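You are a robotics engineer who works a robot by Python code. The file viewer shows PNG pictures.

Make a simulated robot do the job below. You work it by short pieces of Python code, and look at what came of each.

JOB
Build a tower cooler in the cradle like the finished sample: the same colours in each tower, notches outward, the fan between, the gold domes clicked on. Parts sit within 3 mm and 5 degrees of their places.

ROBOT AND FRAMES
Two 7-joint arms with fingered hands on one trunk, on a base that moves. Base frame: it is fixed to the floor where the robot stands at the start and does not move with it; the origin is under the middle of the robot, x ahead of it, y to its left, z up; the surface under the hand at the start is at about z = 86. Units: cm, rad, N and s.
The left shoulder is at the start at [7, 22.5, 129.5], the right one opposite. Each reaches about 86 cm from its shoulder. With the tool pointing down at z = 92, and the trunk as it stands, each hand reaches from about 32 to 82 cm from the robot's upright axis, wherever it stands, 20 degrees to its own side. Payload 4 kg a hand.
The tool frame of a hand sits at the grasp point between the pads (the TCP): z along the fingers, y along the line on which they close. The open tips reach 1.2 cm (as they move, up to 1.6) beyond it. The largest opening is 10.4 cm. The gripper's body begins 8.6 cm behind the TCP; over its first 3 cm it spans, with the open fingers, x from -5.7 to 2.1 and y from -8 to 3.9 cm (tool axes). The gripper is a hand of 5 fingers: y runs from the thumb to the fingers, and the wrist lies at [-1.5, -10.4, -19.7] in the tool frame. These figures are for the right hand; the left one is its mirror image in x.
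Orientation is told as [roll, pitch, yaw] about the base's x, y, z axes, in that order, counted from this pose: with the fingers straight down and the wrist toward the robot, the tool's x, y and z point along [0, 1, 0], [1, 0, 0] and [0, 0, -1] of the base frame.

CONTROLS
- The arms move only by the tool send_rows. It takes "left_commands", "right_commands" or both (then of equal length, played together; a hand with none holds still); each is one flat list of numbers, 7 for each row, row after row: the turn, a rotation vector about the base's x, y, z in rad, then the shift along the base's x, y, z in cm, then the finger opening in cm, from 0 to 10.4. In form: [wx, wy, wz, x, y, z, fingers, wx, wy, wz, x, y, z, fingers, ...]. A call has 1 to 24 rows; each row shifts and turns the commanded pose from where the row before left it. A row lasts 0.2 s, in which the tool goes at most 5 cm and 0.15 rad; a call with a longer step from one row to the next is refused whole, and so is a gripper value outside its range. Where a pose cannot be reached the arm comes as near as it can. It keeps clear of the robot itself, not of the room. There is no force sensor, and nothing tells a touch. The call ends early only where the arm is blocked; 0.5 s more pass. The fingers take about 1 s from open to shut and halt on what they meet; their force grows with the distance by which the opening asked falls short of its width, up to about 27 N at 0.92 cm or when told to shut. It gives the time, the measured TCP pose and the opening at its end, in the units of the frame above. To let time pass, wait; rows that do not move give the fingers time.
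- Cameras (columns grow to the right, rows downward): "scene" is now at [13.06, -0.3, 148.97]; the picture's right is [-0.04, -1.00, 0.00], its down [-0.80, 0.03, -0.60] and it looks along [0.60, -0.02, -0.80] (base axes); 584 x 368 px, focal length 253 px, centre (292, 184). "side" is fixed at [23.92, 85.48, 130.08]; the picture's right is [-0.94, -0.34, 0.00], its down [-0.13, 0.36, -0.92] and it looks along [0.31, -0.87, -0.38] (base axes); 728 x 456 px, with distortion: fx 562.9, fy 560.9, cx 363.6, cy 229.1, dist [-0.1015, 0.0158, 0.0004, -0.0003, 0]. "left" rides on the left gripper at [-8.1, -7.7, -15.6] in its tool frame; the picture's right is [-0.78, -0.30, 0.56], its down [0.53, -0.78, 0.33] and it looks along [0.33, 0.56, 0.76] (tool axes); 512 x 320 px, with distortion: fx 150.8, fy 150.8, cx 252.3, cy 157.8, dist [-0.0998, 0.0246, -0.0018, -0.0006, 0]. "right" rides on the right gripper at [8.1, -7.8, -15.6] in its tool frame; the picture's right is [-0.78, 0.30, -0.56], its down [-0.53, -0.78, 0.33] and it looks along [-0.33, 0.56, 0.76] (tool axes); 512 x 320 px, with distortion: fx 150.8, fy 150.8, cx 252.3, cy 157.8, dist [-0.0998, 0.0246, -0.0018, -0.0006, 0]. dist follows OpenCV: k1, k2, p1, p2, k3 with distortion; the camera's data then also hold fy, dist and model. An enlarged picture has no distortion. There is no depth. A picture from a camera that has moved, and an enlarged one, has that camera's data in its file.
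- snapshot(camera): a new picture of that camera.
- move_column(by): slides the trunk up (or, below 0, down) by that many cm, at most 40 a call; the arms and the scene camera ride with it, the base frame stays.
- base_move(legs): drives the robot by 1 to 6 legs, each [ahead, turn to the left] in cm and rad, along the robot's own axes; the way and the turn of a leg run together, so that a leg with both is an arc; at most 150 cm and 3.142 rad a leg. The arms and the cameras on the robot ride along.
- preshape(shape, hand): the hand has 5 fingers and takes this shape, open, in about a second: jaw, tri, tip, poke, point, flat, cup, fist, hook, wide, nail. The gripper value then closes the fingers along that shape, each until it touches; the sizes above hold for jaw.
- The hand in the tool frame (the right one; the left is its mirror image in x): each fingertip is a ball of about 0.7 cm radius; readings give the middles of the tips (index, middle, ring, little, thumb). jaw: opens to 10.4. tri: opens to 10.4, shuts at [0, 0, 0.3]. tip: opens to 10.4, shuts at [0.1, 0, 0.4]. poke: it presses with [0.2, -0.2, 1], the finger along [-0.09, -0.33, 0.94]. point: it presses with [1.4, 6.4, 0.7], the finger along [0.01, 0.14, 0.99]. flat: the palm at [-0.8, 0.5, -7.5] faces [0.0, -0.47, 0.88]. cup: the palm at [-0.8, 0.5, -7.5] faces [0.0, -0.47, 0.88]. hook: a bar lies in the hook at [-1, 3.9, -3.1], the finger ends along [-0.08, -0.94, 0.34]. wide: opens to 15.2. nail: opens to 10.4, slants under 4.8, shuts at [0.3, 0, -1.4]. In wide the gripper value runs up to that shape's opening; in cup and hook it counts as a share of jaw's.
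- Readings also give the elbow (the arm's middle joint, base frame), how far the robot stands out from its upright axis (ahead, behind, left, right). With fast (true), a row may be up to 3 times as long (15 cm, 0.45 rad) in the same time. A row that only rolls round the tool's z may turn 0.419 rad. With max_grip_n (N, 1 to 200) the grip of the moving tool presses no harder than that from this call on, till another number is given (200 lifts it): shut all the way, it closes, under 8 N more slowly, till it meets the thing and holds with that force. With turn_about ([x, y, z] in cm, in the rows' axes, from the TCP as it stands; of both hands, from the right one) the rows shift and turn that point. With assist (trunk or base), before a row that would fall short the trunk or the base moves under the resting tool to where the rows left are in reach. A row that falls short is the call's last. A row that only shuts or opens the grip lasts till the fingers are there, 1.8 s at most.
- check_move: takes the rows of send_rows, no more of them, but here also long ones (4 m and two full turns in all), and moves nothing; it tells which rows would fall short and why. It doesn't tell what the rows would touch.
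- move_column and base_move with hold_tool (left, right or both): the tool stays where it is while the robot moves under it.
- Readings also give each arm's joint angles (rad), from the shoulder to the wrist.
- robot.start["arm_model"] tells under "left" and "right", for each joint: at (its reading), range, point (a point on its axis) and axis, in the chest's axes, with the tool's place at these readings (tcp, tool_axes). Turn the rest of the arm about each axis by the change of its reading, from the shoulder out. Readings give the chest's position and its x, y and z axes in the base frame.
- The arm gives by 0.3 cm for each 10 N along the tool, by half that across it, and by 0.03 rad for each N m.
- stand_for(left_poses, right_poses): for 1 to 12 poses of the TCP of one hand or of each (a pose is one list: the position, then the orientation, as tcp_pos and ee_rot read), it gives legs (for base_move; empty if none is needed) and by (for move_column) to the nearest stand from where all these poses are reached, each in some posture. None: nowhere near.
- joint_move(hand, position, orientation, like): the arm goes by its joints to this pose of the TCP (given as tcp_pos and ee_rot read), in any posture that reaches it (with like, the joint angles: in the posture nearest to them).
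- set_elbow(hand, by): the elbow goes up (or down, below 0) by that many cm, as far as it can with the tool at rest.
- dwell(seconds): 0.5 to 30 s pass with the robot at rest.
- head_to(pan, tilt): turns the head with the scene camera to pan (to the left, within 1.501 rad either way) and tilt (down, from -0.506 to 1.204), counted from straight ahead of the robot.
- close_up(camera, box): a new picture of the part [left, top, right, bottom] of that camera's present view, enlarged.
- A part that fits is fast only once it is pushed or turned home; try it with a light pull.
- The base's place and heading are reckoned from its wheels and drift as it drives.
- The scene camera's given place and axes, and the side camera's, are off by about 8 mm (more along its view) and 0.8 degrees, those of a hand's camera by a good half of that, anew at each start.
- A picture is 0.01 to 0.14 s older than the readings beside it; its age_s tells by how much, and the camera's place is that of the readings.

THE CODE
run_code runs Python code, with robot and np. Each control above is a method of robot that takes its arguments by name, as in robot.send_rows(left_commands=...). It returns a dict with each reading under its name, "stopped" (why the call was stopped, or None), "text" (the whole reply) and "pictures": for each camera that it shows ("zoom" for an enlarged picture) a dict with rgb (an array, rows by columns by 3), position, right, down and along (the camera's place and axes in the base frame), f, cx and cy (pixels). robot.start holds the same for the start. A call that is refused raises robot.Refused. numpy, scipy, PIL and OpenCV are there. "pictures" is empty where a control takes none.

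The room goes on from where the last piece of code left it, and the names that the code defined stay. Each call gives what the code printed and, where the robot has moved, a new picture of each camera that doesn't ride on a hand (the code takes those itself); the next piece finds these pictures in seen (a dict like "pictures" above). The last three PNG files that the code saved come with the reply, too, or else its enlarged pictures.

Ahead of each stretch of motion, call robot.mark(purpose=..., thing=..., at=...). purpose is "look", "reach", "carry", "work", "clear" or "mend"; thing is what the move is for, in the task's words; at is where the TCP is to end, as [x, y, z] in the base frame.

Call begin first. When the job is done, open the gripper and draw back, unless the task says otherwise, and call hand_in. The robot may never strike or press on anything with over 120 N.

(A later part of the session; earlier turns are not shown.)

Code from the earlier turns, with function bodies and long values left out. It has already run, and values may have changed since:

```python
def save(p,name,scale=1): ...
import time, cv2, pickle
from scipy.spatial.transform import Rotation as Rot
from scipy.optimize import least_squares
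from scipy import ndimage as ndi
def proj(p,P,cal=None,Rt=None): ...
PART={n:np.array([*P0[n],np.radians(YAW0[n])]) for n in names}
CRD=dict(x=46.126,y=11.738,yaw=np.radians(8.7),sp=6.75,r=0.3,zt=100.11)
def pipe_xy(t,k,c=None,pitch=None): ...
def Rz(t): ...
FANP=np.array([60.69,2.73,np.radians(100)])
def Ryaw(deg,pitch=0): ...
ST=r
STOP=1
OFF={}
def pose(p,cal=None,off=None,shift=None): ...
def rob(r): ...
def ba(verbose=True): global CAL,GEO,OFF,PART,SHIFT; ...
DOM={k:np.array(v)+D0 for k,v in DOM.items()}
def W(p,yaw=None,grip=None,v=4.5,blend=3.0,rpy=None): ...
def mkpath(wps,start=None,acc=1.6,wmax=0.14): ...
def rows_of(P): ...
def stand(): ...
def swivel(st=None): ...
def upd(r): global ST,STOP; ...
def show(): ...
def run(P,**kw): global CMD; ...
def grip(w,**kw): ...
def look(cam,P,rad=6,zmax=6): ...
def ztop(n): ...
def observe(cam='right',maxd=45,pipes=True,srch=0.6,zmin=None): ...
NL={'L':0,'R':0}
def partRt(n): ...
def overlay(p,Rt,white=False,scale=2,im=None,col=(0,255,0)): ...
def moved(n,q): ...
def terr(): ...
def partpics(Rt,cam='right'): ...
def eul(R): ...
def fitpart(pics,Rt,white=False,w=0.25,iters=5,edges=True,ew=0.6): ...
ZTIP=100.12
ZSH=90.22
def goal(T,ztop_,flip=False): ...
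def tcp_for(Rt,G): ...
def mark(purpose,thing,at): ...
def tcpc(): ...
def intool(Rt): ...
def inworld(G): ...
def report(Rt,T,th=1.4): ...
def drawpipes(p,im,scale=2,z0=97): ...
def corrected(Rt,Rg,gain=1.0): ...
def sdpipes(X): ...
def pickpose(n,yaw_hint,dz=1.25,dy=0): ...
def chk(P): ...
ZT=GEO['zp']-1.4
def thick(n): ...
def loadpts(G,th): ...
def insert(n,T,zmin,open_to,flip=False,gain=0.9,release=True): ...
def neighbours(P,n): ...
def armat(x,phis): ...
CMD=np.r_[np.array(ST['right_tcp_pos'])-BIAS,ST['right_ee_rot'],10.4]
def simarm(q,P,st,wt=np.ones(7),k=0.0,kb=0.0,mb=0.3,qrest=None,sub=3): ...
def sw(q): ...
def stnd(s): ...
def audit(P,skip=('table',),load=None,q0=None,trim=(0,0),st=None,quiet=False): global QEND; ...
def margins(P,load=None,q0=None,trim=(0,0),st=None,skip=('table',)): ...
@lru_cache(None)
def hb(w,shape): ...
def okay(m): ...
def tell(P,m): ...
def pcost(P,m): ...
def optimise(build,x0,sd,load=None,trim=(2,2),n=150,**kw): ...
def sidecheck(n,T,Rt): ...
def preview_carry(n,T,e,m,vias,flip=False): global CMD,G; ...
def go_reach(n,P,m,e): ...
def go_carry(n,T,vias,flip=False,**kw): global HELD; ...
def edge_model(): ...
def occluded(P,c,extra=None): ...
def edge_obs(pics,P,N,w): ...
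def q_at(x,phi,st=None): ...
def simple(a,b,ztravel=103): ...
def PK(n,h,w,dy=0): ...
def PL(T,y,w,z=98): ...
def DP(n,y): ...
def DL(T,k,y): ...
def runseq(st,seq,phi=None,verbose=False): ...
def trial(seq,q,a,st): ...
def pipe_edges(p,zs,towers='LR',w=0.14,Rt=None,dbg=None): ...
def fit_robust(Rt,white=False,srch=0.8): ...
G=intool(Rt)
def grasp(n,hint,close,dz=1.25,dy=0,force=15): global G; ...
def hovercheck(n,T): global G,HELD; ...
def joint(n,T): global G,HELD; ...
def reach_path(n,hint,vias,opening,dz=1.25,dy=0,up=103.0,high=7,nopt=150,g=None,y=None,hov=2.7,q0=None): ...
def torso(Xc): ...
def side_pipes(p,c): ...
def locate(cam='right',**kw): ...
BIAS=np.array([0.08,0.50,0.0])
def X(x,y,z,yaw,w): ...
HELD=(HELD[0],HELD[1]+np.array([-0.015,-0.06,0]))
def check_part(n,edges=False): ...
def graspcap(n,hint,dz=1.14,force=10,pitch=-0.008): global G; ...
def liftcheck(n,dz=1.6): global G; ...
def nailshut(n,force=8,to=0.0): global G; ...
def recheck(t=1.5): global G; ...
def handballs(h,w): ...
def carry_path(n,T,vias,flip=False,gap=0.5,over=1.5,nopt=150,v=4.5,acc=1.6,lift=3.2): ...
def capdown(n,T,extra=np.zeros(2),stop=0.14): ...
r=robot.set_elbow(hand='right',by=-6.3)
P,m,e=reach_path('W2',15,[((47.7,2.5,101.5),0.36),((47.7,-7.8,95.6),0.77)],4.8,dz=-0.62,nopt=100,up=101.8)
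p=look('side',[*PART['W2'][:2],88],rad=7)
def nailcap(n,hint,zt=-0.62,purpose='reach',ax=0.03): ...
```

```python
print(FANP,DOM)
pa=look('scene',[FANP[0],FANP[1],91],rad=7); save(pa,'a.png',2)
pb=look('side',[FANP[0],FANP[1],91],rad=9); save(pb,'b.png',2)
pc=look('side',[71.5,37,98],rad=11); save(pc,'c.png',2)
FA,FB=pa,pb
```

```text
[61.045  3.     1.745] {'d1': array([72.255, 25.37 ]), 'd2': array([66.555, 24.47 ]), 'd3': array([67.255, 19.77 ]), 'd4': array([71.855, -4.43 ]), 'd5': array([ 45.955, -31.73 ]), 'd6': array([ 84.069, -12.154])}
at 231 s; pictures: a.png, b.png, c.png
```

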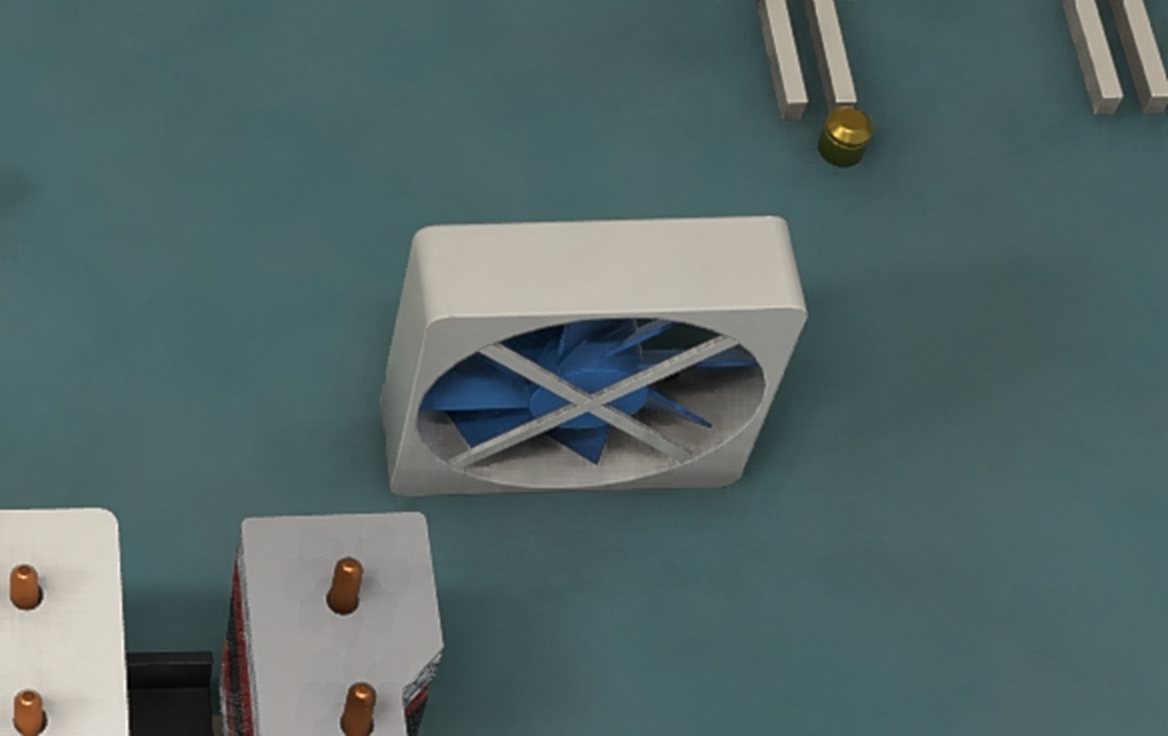

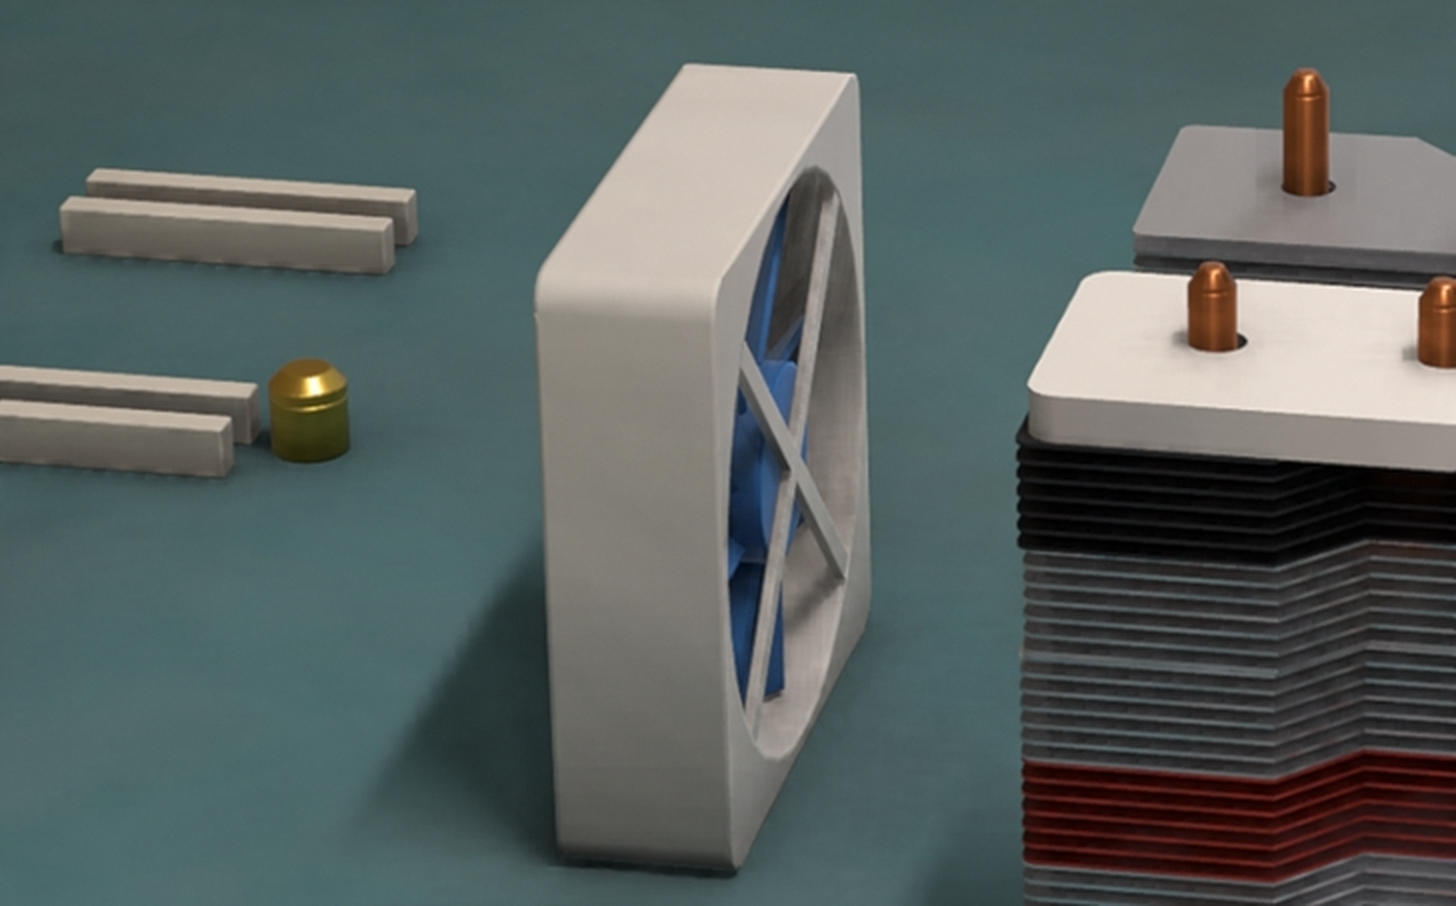

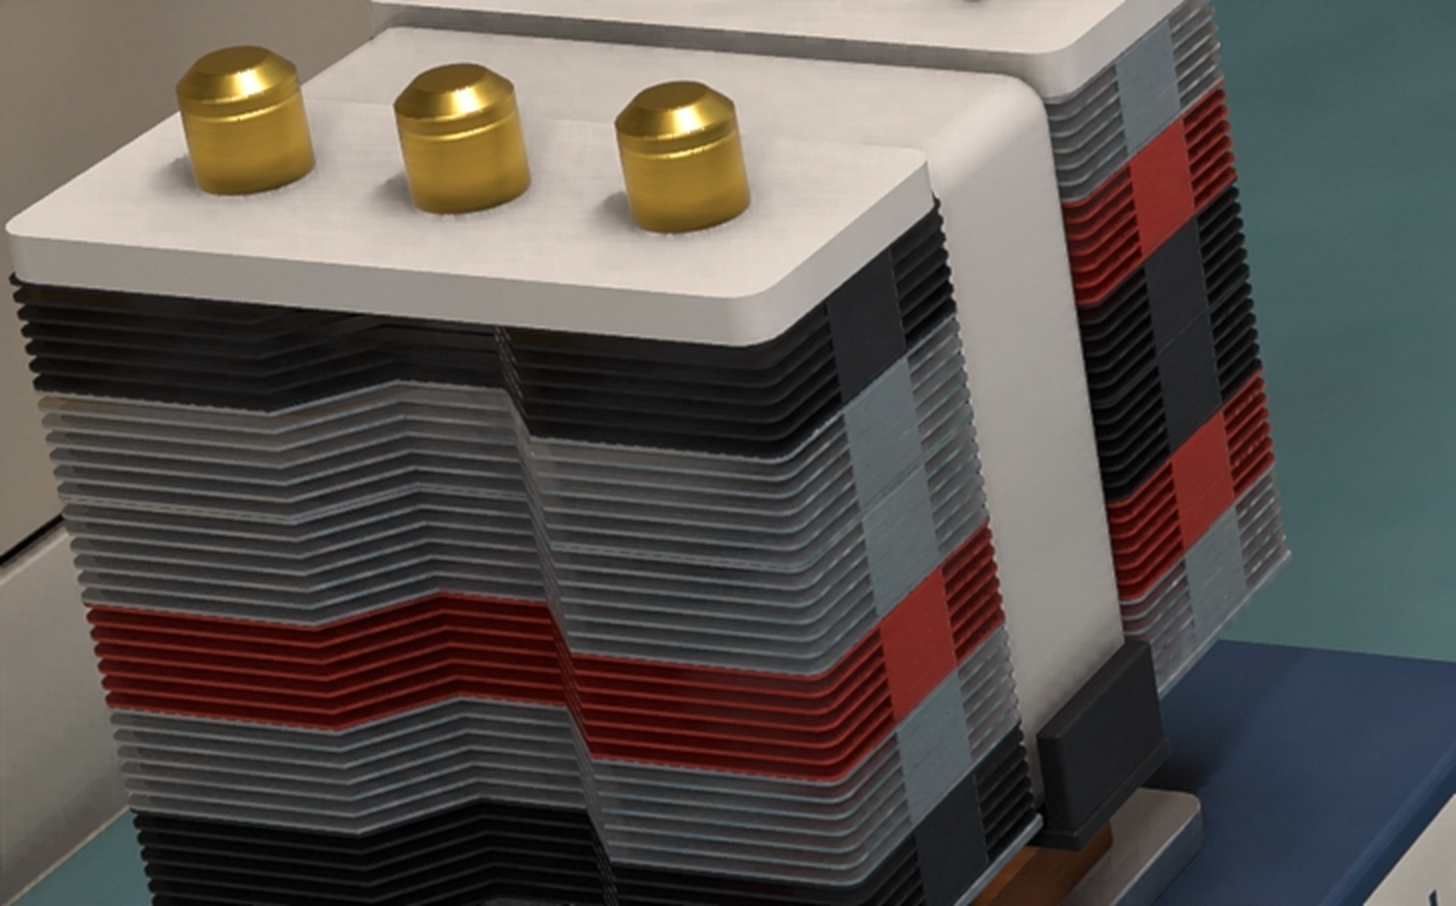

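```python
def fanwire(dims,step=0.2):
    L,H,T,rc,ro=dims; P=[];Tg=[];N=[];F=[]
    for s in(-1,1):
        for sg in(-1,1):
            for u in np.linspace(-1,1,36):
                P.append([u*(L/2-rc),s*T/2,sg*H/2]); Tg.append([1,0,0]); N.append([0,0,sg]); F.append(s)
                P.append([sg*L/2,s*T/2,u*(H/2-rc)]); Tg.append([0,0,1]); N.append([sg,0,0]); F.append(s)
        for a in np.radians([20,45,70,110,135,160,200,225,250,290,315,340]):
            c,n=np.cos(a),np.sin(a); P.append([np.sign(c)*(L/2-rc)+rc*c,s*T/2,np.sign(n)*(H/2-rc)+rc*n]); Tg.append([-n,0,c]); N.append([c,0,n]); F.append(s)
        for a in np.linspace(0,2*np.pi,64,endpoint=False):
            c,n=np.cos(a),np.sin(a); P.append([ro*c,s*T/2,ro*n]); Tg.append([-n,0,c]); N.append([0,0,0]); F.append(s)
    return np.array(P,float),np.array(Tg,float),np.array(N,float),np.array(F)
def edgefind(p,X,Tw,w,cRt,thr=0.25):
    L=p['rgb'].astype(np.float32); d=X-cRt[1]; n=np.cross(d,Tw); n/=np.linalg.norm(n,axis=1)[:,None]+1e-9
    s=np.linspace(-w,w,41); uv=proj(p,X[:,None,:]+n[:,None,:]*s[None,:,None],Rt=cRt)
    ins=(uv.min((1,2))>1)&(uv[...,0].max(1)<L.shape[1]-2)&(uv[...,1].max(1)<L.shape[0]-2)&((d@cRt[0])[:,2]>1)
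    I=np.stack([ndi.map_coordinates(L[...,j],[uv[...,1],uv[...,0]],order=1) for j in range(3)],-1); I=I/(I.mean((1,2),keepdims=True)+25)
    g=np.linalg.norm(ndi.gaussian_filter1d(I,max(1.2,0.02/(s[1]-s[0])),axis=1,order=1,mode='nearest'),axis=2)/(s[1]-s[0])/1.7*np.exp(-0.5*(s/w)**2)
    j=g[:,1:-1].argmax(1)+1; i=np.arange(len(j)); y0,y1,y2=g[i,j-1],g[i,j],g[i,j+1]
    so=s[j]+np.clip(0.5*(y0-y2)/np.minimum(y0-2*y1+y2,-1e-9),-1,1)*(s[1]-s[0]); ok=ins&(y1>thr)&(j>1)&(j<39)
    m=np.cross(X+n*so[:,None]-cRt[1],Tw); m/=np.linalg.norm(m,axis=1)[:,None]+1e-9
    return ok,m
def fanvis(Rt,dims,c,occ=None):
    P,Tg,N,F=fanwire(dims); R,t=Rt; cl=R.T@(c-t); v=cl-P; v/=np.linalg.norm(v,axis=1)[:,None]
    vis=(v[:,1]*F>0.06)|((v*N).sum(1)>0.03)
    if occ is not None: vis&=~occ(t+P@R.T,c)
    return vis
def fitfan(pics,Rt,dims,w=0.4,iters=6,sr=(0.002,0.002,0.1),stt=(1,1,1),sd=0.0001,occ=None,table=False):
    R,t=Rt; R0,t0=R,t; dims=np.array(dims,float); d0=dims.copy()
    for it in range(iters):
        P,Tg,N,F=fanwire(dims); obs=[]
        for k,p in enumerate(pics):
            cRt=pose(p); i=np.where(fanvis((R,t),dims,cRt[1],occ))[0]; ok,m=edgefind(p,t+P[i]@R.T,Tg[i]@R.T,w,cRt)
            obs.append((i[ok],m[ok],np.tile(cRt[1],(ok.sum(),1)),np.full(ok.sum(),k)))
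        i,m,c,kk=[np.concatenate(x) for x in zip(*obs)]
        def res(x): return ((t+x[3:6]+fanwire(dims+x[6:])[0][i]@(Rot.from_rotvec(x[:3]).as_matrix()@R).T-c)*m).sum(1)
        def f(x): return np.r_[rob(res(x)/(0.01+w*0.1)),Rot.from_matrix(Rot.from_rotvec(x[:3]).as_matrix()@R@R0.T).as_rotvec()/sr,(t+x[3:6]-t0)/stt,(dims+x[6:]-d0)/sd,(t[2]+x[5]-(dims[1]+x[7])/2-ZT)/(0.01 if table else 1e3)]
        so=least_squares(f,np.zeros(11),x_scale=[.01]*3+[.1]*8); r=res(so.x); R=Rot.from_rotvec(so.x[:3]).as_matrix()@R; t=t+so.x[3:6]; dims=dims+so.x[6:]; w=max(0.08,w*0.65)
    return (R,t),dims,dict(n=[(int(((np.abs(r)<0.03)&(kk==k)).sum()),int((kk==k).sum())) for k in range(len(pics))],sd=np.sqrt(np.diag(np.linalg.inv(so.jac.T@so.jac)))[:6].round(3).tolist())
def drawfan(p,Rt,dims,im=None,scale=2):
    if im is None: im=cv2.resize(p['rgb'],None,fx=scale,fy=scale,interpolation=cv2.INTER_CUBIC)
    P=fanwire(dims)[0][fanvis(Rt,dims,pose(p)[1])]
    for uv in (proj(p,Rt[1]+P@Rt[0].T)+.5)*scale-.5:
        if np.abs(uv).max()<5000: cv2.circle(im,tuple(int(round(v*16)) for v in uv),24,(255,0,0),-1,cv2.LINE_AA,4)
    return im
FRT,FD,info=fitfan([FA,FB],(Rz(FANP[2]),np.array([FANP[0],FANP[1],ZT+4.6])),[9.2,9.2,2.5,0.5,4.3],w=0.5,sd=0.3,table=True,iters=7)
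print(FRT[1].round(2),eul(FRT[0]),FD.round(3),info)
save(drawfan(FA,FRT,FD),'a.png'); save(drawfan(FB,FRT,FD),'b.png')
DP={n:[look('scene',[*xy,ZT+.7],rad=2),look('side',[*xy,ZT+.7],rad=2)] for n,xy in DOM.items()}
DP['d5'].append(look('right',[*DOM['d5'],ZT+.7],rad=2))
```

```text
[61.1   2.96 90.64] [-0.11  0.01 99.36] [9.202 9.158 2.599 0.52  4.354] {'n': [(275, 297), (257, 297)], 'sd': [0.001, 0.001, 0.0, 0.002, 0.002, 0.004]}
at 231 s; pictures: a.png, b.png
```

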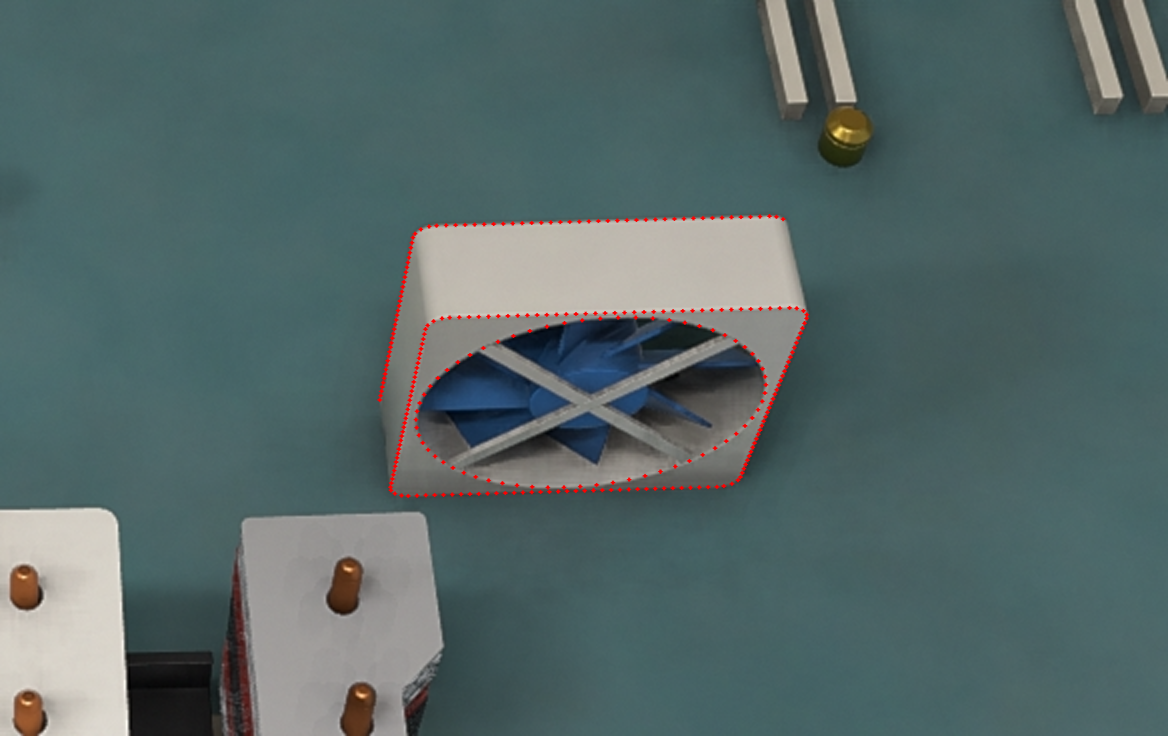

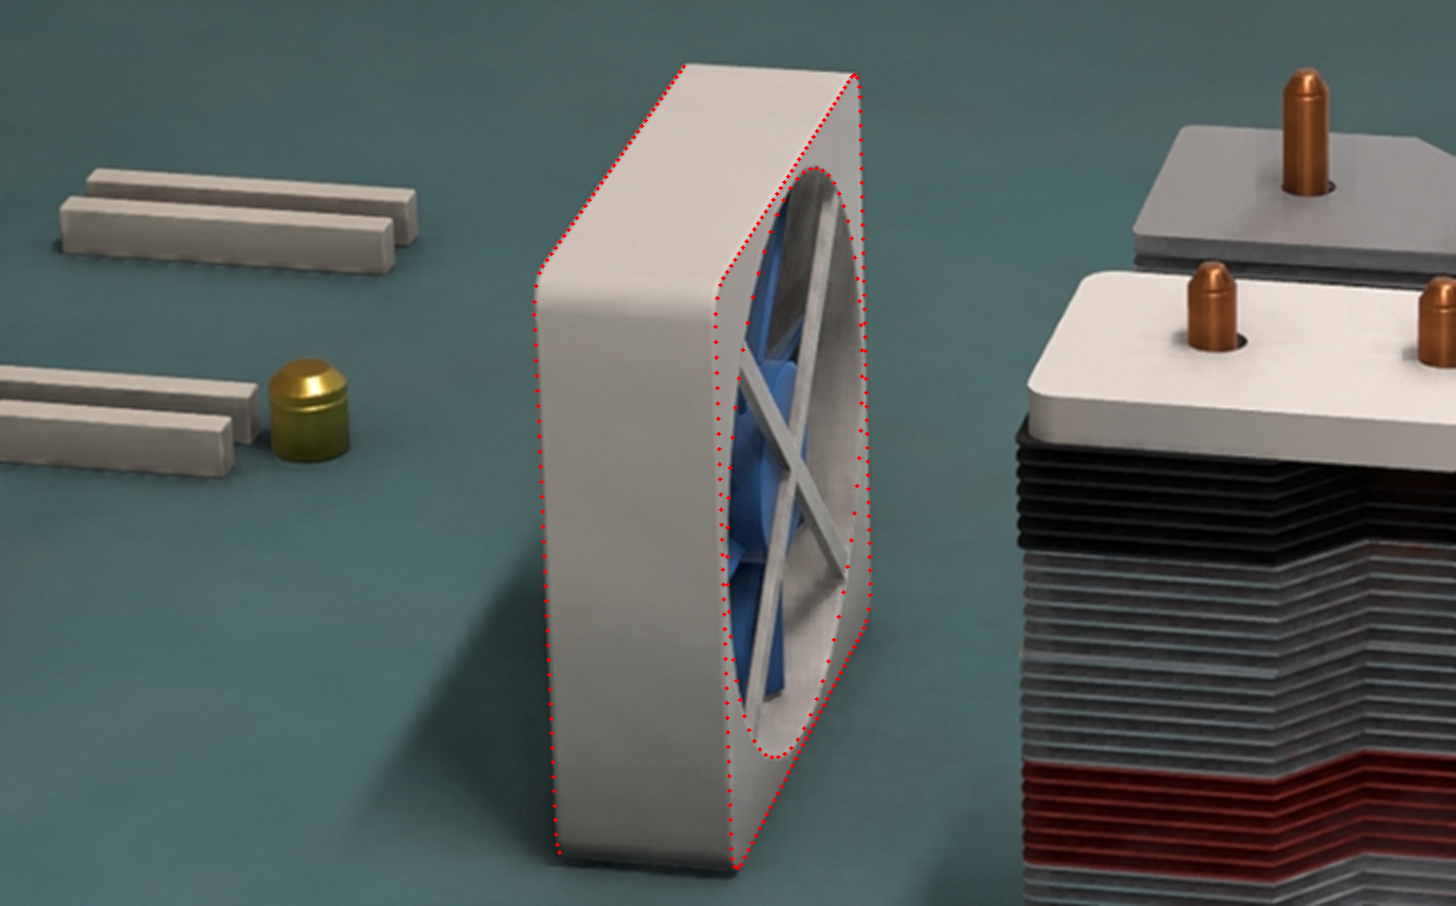

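```python
G0=G; Rw=inworld(G); yw=np.arctan2(Rw[0][1,0],Rw[0][0,0]); G=intool((Rz(yw),Rw[1]))
P,ok=carry_path('W2','R',[((47.5,-13,93),0.21),((47.5,4,101.6),0.9)],v=3.5,acc=0.8,lift=2,gap=0.55)
G=G0; print(P[::2,[0,1,2,5]].round(1).tolist())
if ok and chk(P):
    mark('carry','white cap',P[-1]); run(P); print(hovercheck('W2','R')); print(sidecheck('W2','R',HELD))
```

```text
OK rows 18 hand {'cooler': 2.6, 'pipes': 1.8} arm {} joint 4 0.32 swivel end 34
vias [46.2, -17.09, 91.7, 0.17, 46.3, 4.09, 101.13, 0.91]
end [ 46.99   8.22 100.14   0.    -0.01   1.73   0.  ]
[[46.0, -23.0, 87.4, 0.3], [46.1, -22.3, 89.7, 0.3], [46.2, -18.1, 91.3, 0.5], [46.2, -13.6, 93.2, 0.7], [46.2, -9.4, 95.1, 0.9], [46.3, -5.1, 97.0, 1.1], [46.3, -0.8, 99.0, 1.3], [46.3, 3.5, 100.8, 1.6], [46.9, 7.6, 101.6, 1.7], [47.0, 8.2, 100.1, 1.7]]
t 235.4 stop 101 tcp [ 46.65   8.65 100.22] err [-0.34  0.43  0.08] [2. 7. 4.] w 3.27 elbow [29.63, -22.4, 109.1] swivel 34 q [0.236, 0.45, -0.48, 2.025, 1.059, -1.545, -0.812] chest z 137.93 stopped: None
right [('L', 0), ('R', 0)]
edges fitting: plate 100 of 125 stacks 47 of 63
offset [-1.45  1.12 -0.04 -0.28  0.02 -0.02  0.   -0.02  0.  ] true-cmd [-0.62  0.44  0.06] sd [0.026 0.025 0.043]
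in hand moved [0.02 0.   0.16] [-0.11 -9.85  0.05] {'holes': 118, 'edge': 114, 'sd': [0.003, 0.004, 0.002, 0.006, 0.009, 0.016], 'bias': [0.003, -0.004]}
hole bottoms - pipe tips [[-0.652, -0.036, 1.003], [-0.599, -0.031, 0.461], [-0.546, -0.027, -0.082]] tilt deg 11.18
True
side: pipes None 0 holes []
[0. 0. 0.]
at 235 s; pictures: scene, side, a.png, b.png
```

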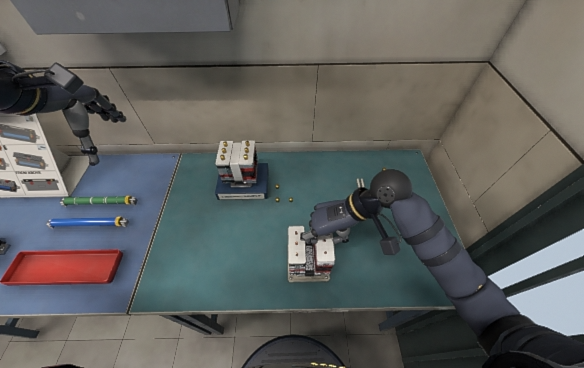

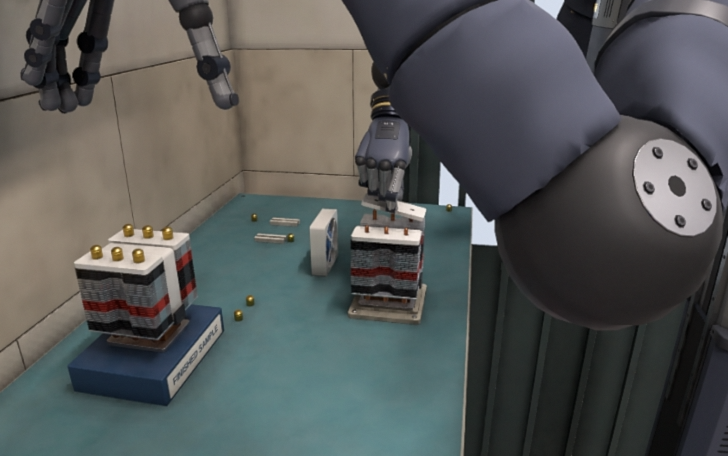

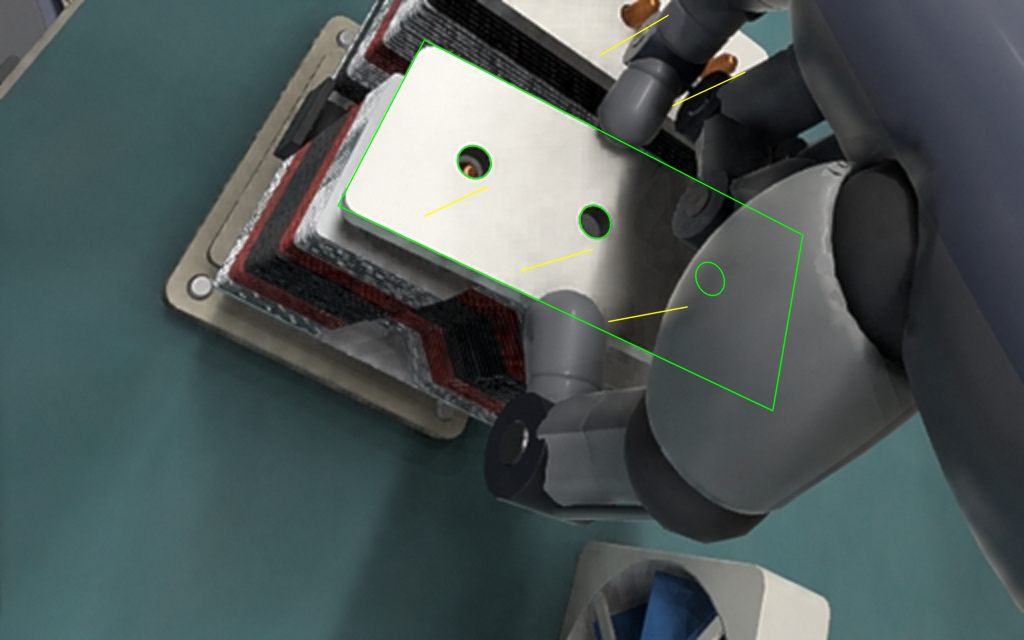

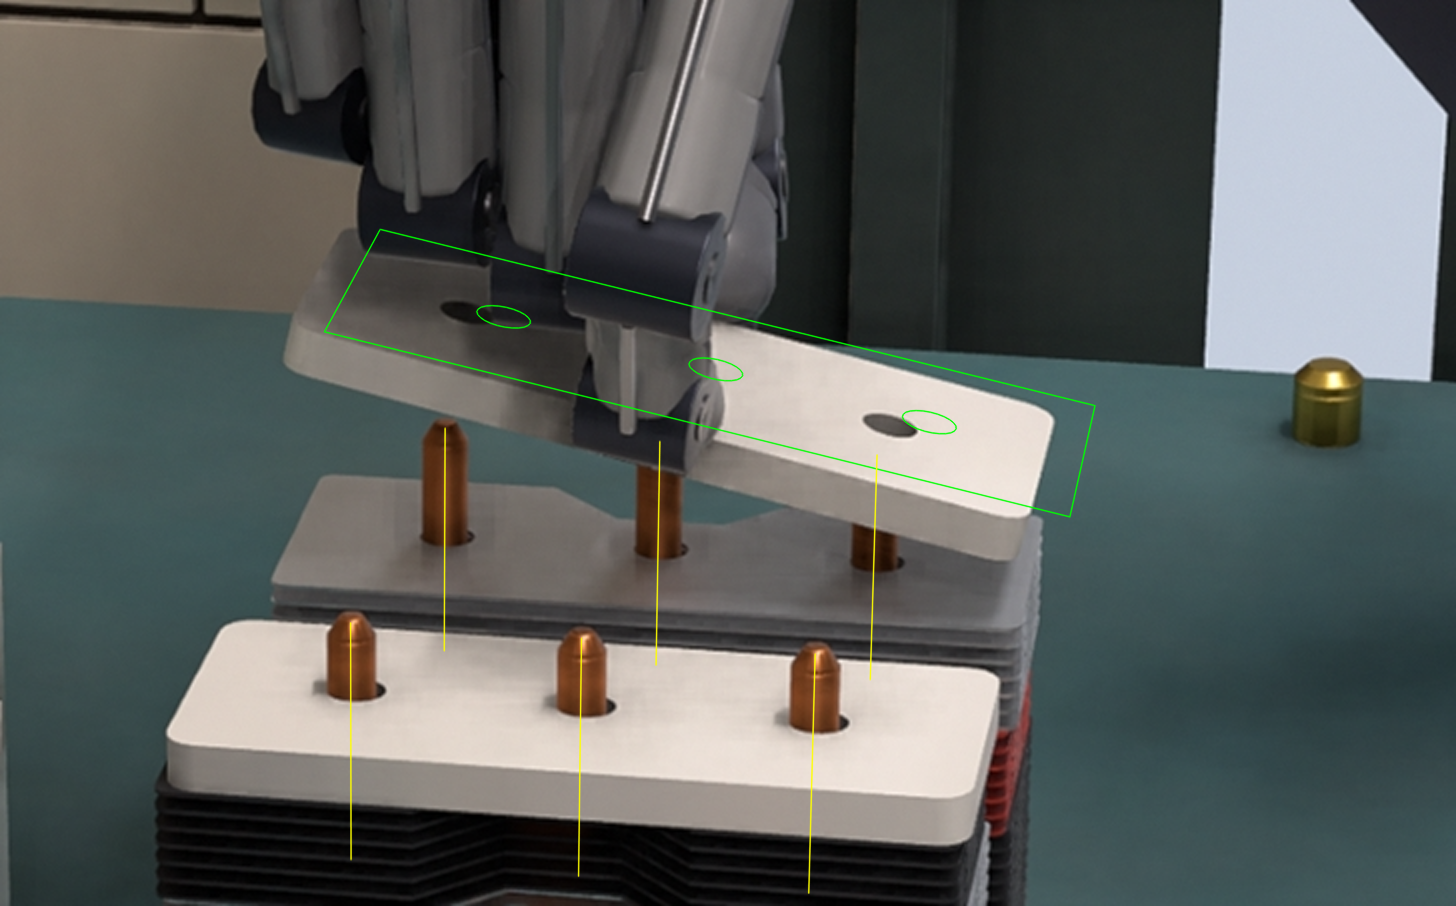

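```python
from scipy.spatial import ConvexHull
PIPEPROF=[(0.3,-0.85),(0.3,-0.3),(0.13,0.0)]
def revsil(C,prof,cRt,R=np.eye(3),step=0.07,skip0=False):
    an=np.linspace(0,2*np.pi,48,endpoint=False); L=np.vstack([np.c_[r*np.cos(an),r*np.sin(an),np.full(48,z)] for r,z in prof]); ring=np.repeat(np.arange(len(prof)),48)
    X=C+L@R.T; d=C-cRt[1]; d=d/np.linalg.norm(d); e1=np.cross(d,[0.3,0.9,0.1]); e1/=np.linalg.norm(e1); e2=np.cross(d,e1); Q=X-cRt[1]; xy=np.c_[Q@e1,Q@e2]/(Q@d)[:,None]
    v=ConvexHull(xy).vertices; P=[];T=[]
    for a,b in zip(v,np.roll(v,-1)):
        if skip0 and ring[a]==0 and ring[b]==0: continue
        l=np.linalg.norm(xy[b]-xy[a])*np.linalg.norm(C-cRt[1]); n=max(1,int(round(l/step)))
        for s in (np.arange(n)+.5)/n: P.append(L[a]+(L[b]-L[a])*s); T.append((L[b]-L[a])/np.linalg.norm(L[b]-L[a]))
    return np.array(P),np.array(T)
def dots(p,X,im=None,scale=2,col=(255,0,0),r=20):
    if im is None: im=cv2.resize(p['rgb'],None,fx=scale,fy=scale,interpolation=cv2.INTER_CUBIC)
    for uv in (proj(p,X)+.5)*scale-.5:
        if np.abs(uv).max()<5000: cv2.circle(im,tuple(int(round(v*16)) for v in uv),r,col,-1,cv2.LINE_AA,4)
    return im
k=(STOP,'right'); OFF[k]=np.array([0,0,0,0.23,0.05,0.])
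p=look('right',[*pipe_xy('L',0),99.5],rad=5); im=None
for kk in(-1,0,1):
    C=np.r_[pipe_xy('L',kk),ZTIP]; im=dots(p,C+revsil(C,PIPEPROF,pose(p),skip0=True)[0],im)
save(im,'a.png')
p=look('side',[*pipe_xy('R',0),99.5],rad=5); im=None
for T in 'LR':
  for kk in(-1,0,1):
    C=np.r_[pipe_xy(T,kk),ZTIP]; im=dots(p,C+revsil(C,PIPEPROF,pose(p),skip0=True)[0],im)
Rt=inworld(G); save(overlay(p,Rt,True,im=im),'b.png')
p=look('right',[*pipe_xy('R',0),95],rad=9); Pm,Nm,Km=edge_model(); im=dots(p,Pm[~occluded(Pm,pose(p)[1],Rt)]); C=np.r_[pipe_xy('R',1),ZTIP]
for kk in(-1,0,1):
    C=np.r_[pipe_xy('R',kk),ZTIP]; im=dots(p,C+revsil(C,PIPEPROF,pose(p),skip0=True)[0],im,col=(0,255,255),r=12)
save(im,'c.png')
```

```text
at 235 s; pictures: a.png, b.png, c.png
```

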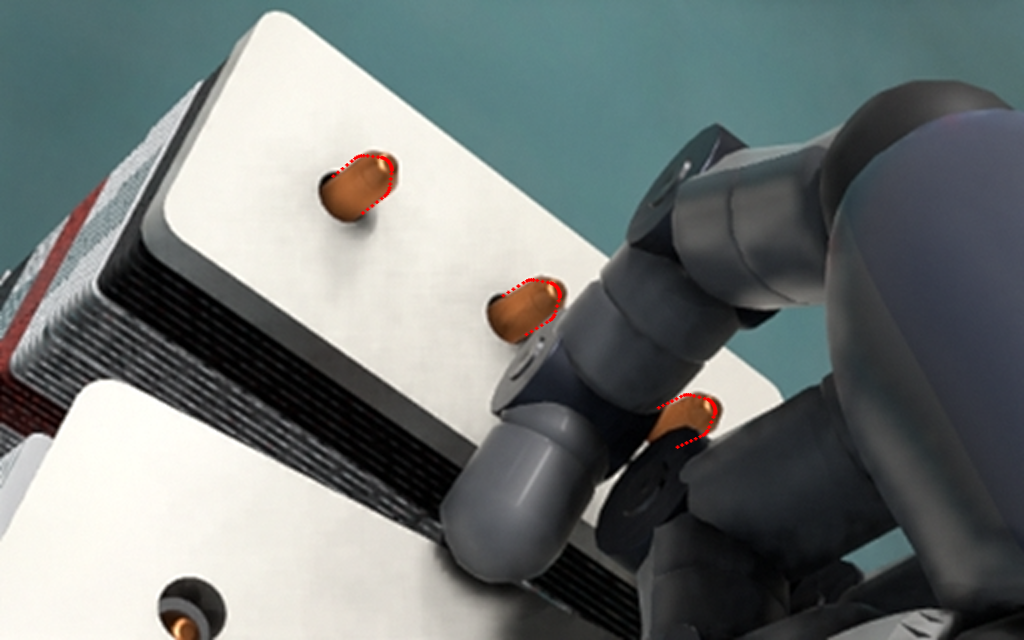

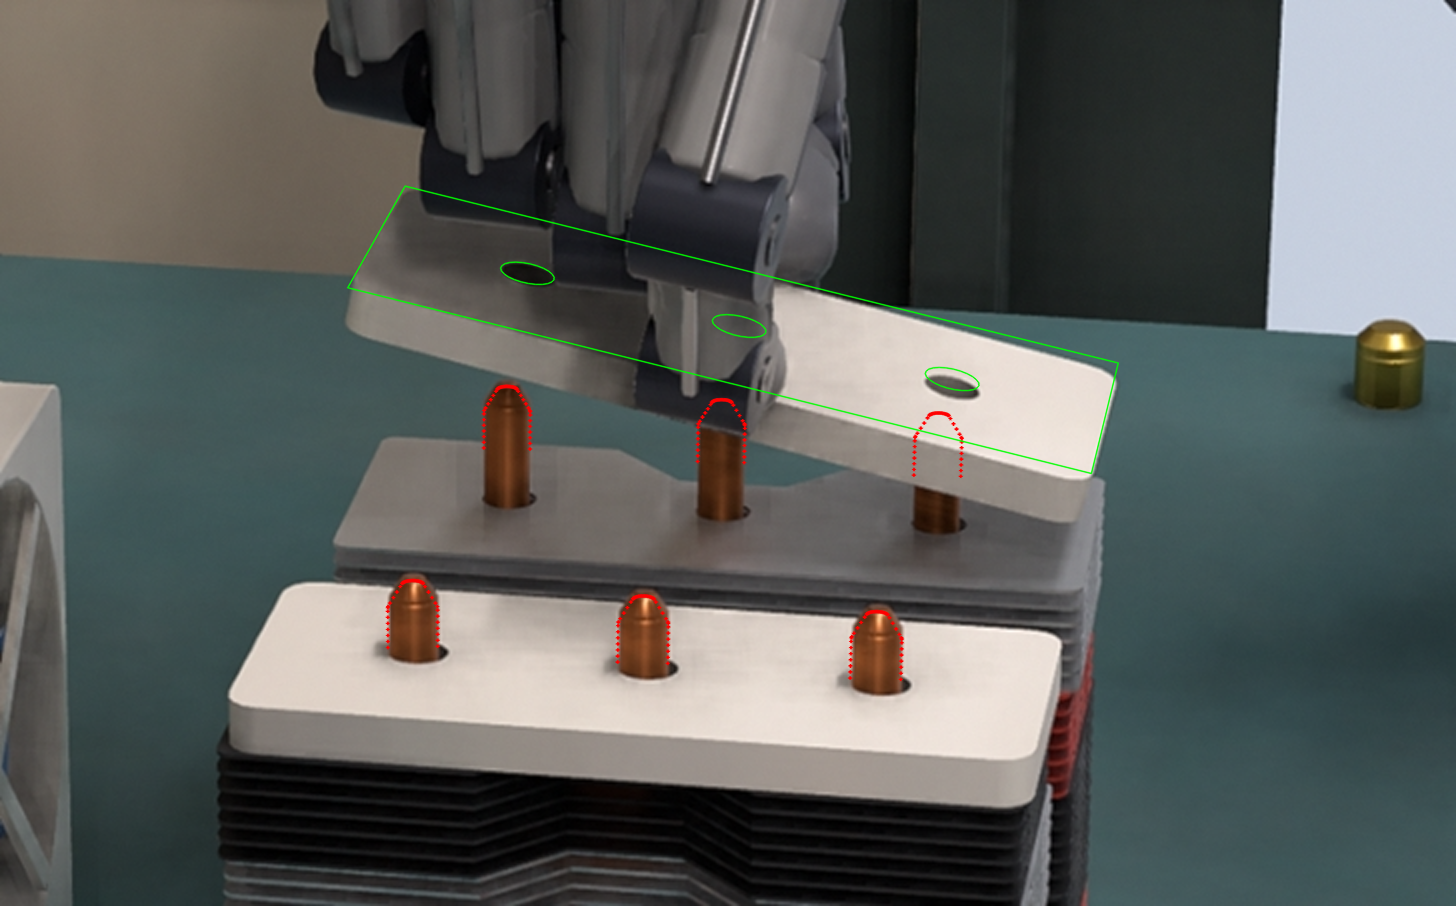

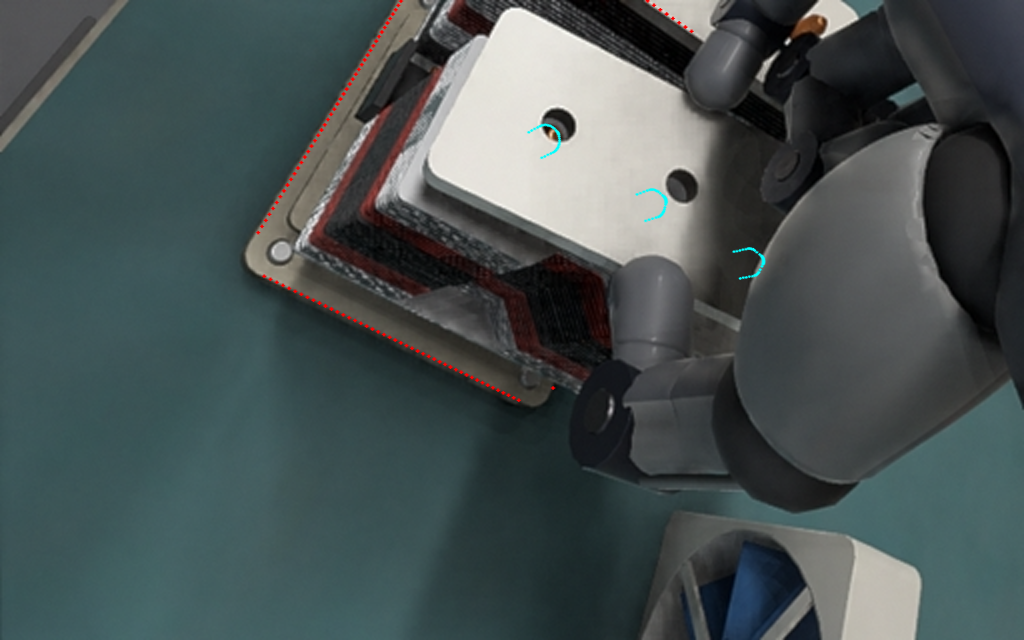

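```python
PIPEPROF=[(0.3,-0.9),(0.3,-0.32),(0.14,0.0)]; ZP=100.2
HELD=inworld(G); c=HELD[1]-HELD[0][:,2]*0.3; dxy=pipe_xy('R',0)-c[:2]; print(dxy.round(3),eul(HELD[0]),c.round(2))
ax=np.array([np.cos(CRD['yaw']),np.sin(CRD['yaw'])]); dxy=dxy-0.058*ax
D=c[2]-0.3-(ZSH+8.4+0.14); ds=[0.05,0.2,0.4,0.65,0.9,1.2,1.5,D]; fs=[0.3,0.6,0.85,1,1,1,1,1]
P=np.array([CMD]+[CMD+np.r_[dxy*f,-d,0.087*f,0,0,0] for d,f in zip(ds,fs)]); print(P.round(2)); mark('carry','white cap',P[-1]); run(P); time.sleep(0.5)
p=look('side',[*pipe_xy('R',0),99],rad=6); save(p,'b.png',2)
p=look('right',[*pipe_xy('R',0),99],rad=7); save(p,'a.png',2)
```

```text
[0.15  0.007] [   0.24   11.25 -171.11] [ 46.92   8.63 100.9 ]
[[ 46.99   8.22 100.14   0.    -0.01   1.73   0.  ]
 [ 47.02   8.22 100.09   0.03  -0.01   1.73   0.  ]
 [ 47.05   8.22  99.94   0.05  -0.01   1.73   0.  ]
 [ 47.07   8.22  99.74   0.07  -0.01   1.73   0.  ]
 [ 47.08   8.22  99.49   0.09  -0.01   1.73   0.  ]
 [ 47.08   8.22  99.24   0.09  -0.01   1.73   0.  ]
 [ 47.08   8.22  98.94   0.09  -0.01   1.73   0.  ]
 [ 47.08   8.22  98.64   0.09  -0.01   1.73   0.  ]
 [ 47.08   8.22  98.3    0.09  -0.01   1.73   0.  ]]
t 237.3 stop 102 tcp [46.92  8.7  98.28] err [-0.16  0.48 -0.02] [ 7. -1.  2.] w 3.23 elbow [29.85, -21.57, 109.07] swivel 34 q [0.255, 0.431, -0.492, 1.922, 1.098, -1.552, -0.833] chest z 137.94 stopped: None
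at 237 s; pictures: scene, side, b.png, a.png
```

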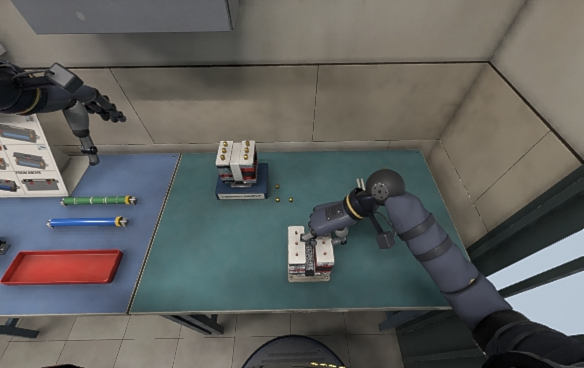

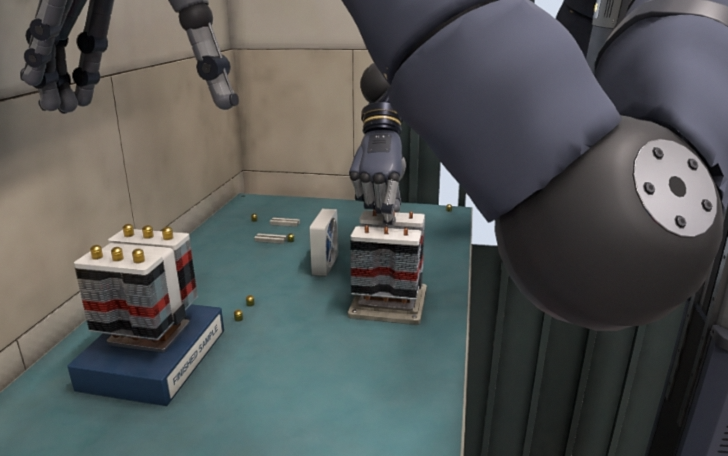

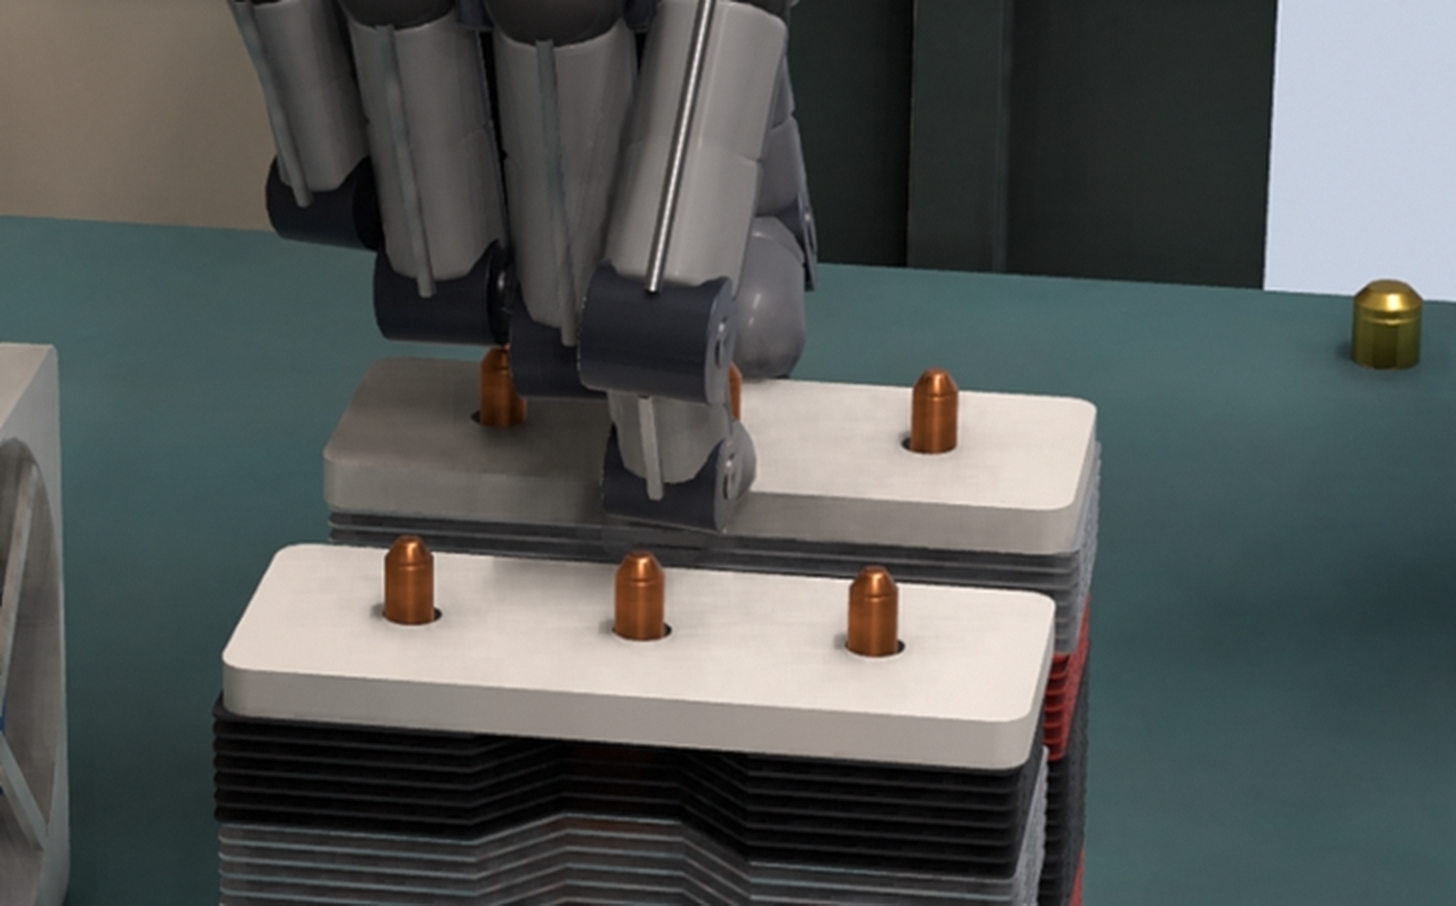

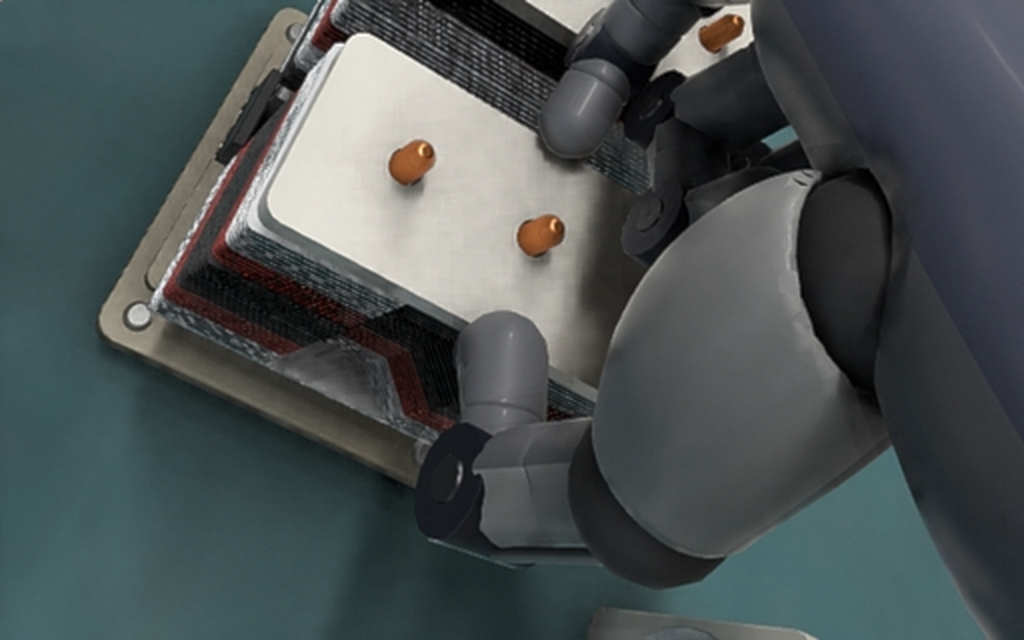

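```python
mark('clear','white cap',CMD); grip(4.6); time.sleep(0.3); NL['R']=6+0.6/1.4
p=look('side',[*pipe_xy('R',0),99],rad=6); save(p,'b.png',2)
FANP=np.array([*FRT[1][:2],np.radians(99.36)]); FD=np.array([9.2,9.2,2.58,0.52,4.35])
SHAPE='tip'; hb.cache_clear()
fy=99.36; g=np.r_[FRT[1][:2],94.65]+0.12*Ryaw(fy)[:,1]-BIAS
P=mkpath([W([*CMD[:2],102.3],v=2.5,blend=1.2),W([54,5.5,102.3],fy,8.0,blend=4),W(g+[0,0,6],fy,10.4,blend=2.5),W(g+[0,0,2.3],v=2)])
m=margins(P,trim=(2,0)); tell(P,m); print(P.round(1))
st=stand(); print(st)
e=np.r_[g,0,0,np.radians(fy),9.2]; q=margins(np.array([P[-1],e]),q0=m['q'])['q']
for pit in (0,0.1,-0.1):
    h=np.r_[CRD['x'],CRD['y']-0.5,108.7,0,pit,CRD['yaw'],9.2]
    P2=mkpath([W(e[:3]+[0,0,6],blend=3),W([58,9,108],rpy=e[3:6]*.4+h[3:6]*.6,blend=4),W(h[:3]+[0,0,1.2],rpy=h[3:6],blend=1),W(h[:3])],start=e)
    m2=margins(P2,q0=q,trim=(5,0)); tell(P2,m2); print(m2['q'].round(2))
```

```text
t 238.8 stop 103 tcp [46.93  8.7  98.23] err [-0.15  0.48 -0.07] [ 7. -1.  2.] w 4.89 elbow [29.85, -21.57, 109.07] swivel 34 q [0.253, 0.433, -0.492, 1.922, 1.098, -1.552, -0.833] chest z 137.93 stopped: None
tips [[0.11, 2.94, -1.23], [-0.85, -0.48, -4.79], [-2.44, -0.81, -5.65], [-3.58, -0.76, -6.26], [0.12, -3.14, -1.4]]
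OK rows 8 hand {'cooler': 1.6, 'fan': 0.9, 'pipes': 1.4} arm {} joint 6 0.38 swivel end 37
[[ 47.1   8.2  98.3   0.1  -0.    1.7   4.6]
 [ 47.1   8.2  99.5   0.1  -0.    1.7   4.6]
 [ 47.2   8.2 101.8   0.1  -0.    1.7   4.7]
 [ 50.2   7.  102.3   0.   -0.    1.7   6.1]
 [ 54.1   5.4 102.1   0.   -0.    1.7   7.9]
 [ 57.9   3.9 101.4   0.    0.    1.7   9.4]
 [ 60.7   2.7 100.1   0.    0.    1.7  10.3]
 [ 61.    2.6  98.    0.    0.    1.7  10.4]
 [ 61.    2.6  97.    0.    0.    1.7  10.4]]
(8.19, 10.99, np.float64(0.15794828894009846), 8.430000000000007)
NOT OK rows 15 hand {} arm {'torso': 5.8} joint 6 -0.01 swivel end 12
[ 0.2   0.09 -0.74  2.38 -0.26 -1.98  0.62]
NOT OK rows 15 hand {} arm {} joint 6 -0.11 swivel end 17
[ 0.3   0.12 -0.74  2.34 -0.09 -2.08  0.7 ]
OK rows 15 hand {} arm {'torso': 3.8} joint 4 0.08 swivel end 7
[ 0.09  0.08 -0.75  2.42 -0.4  -1.85  0.56]
at 239 s; pictures: scene, side, b.png
```

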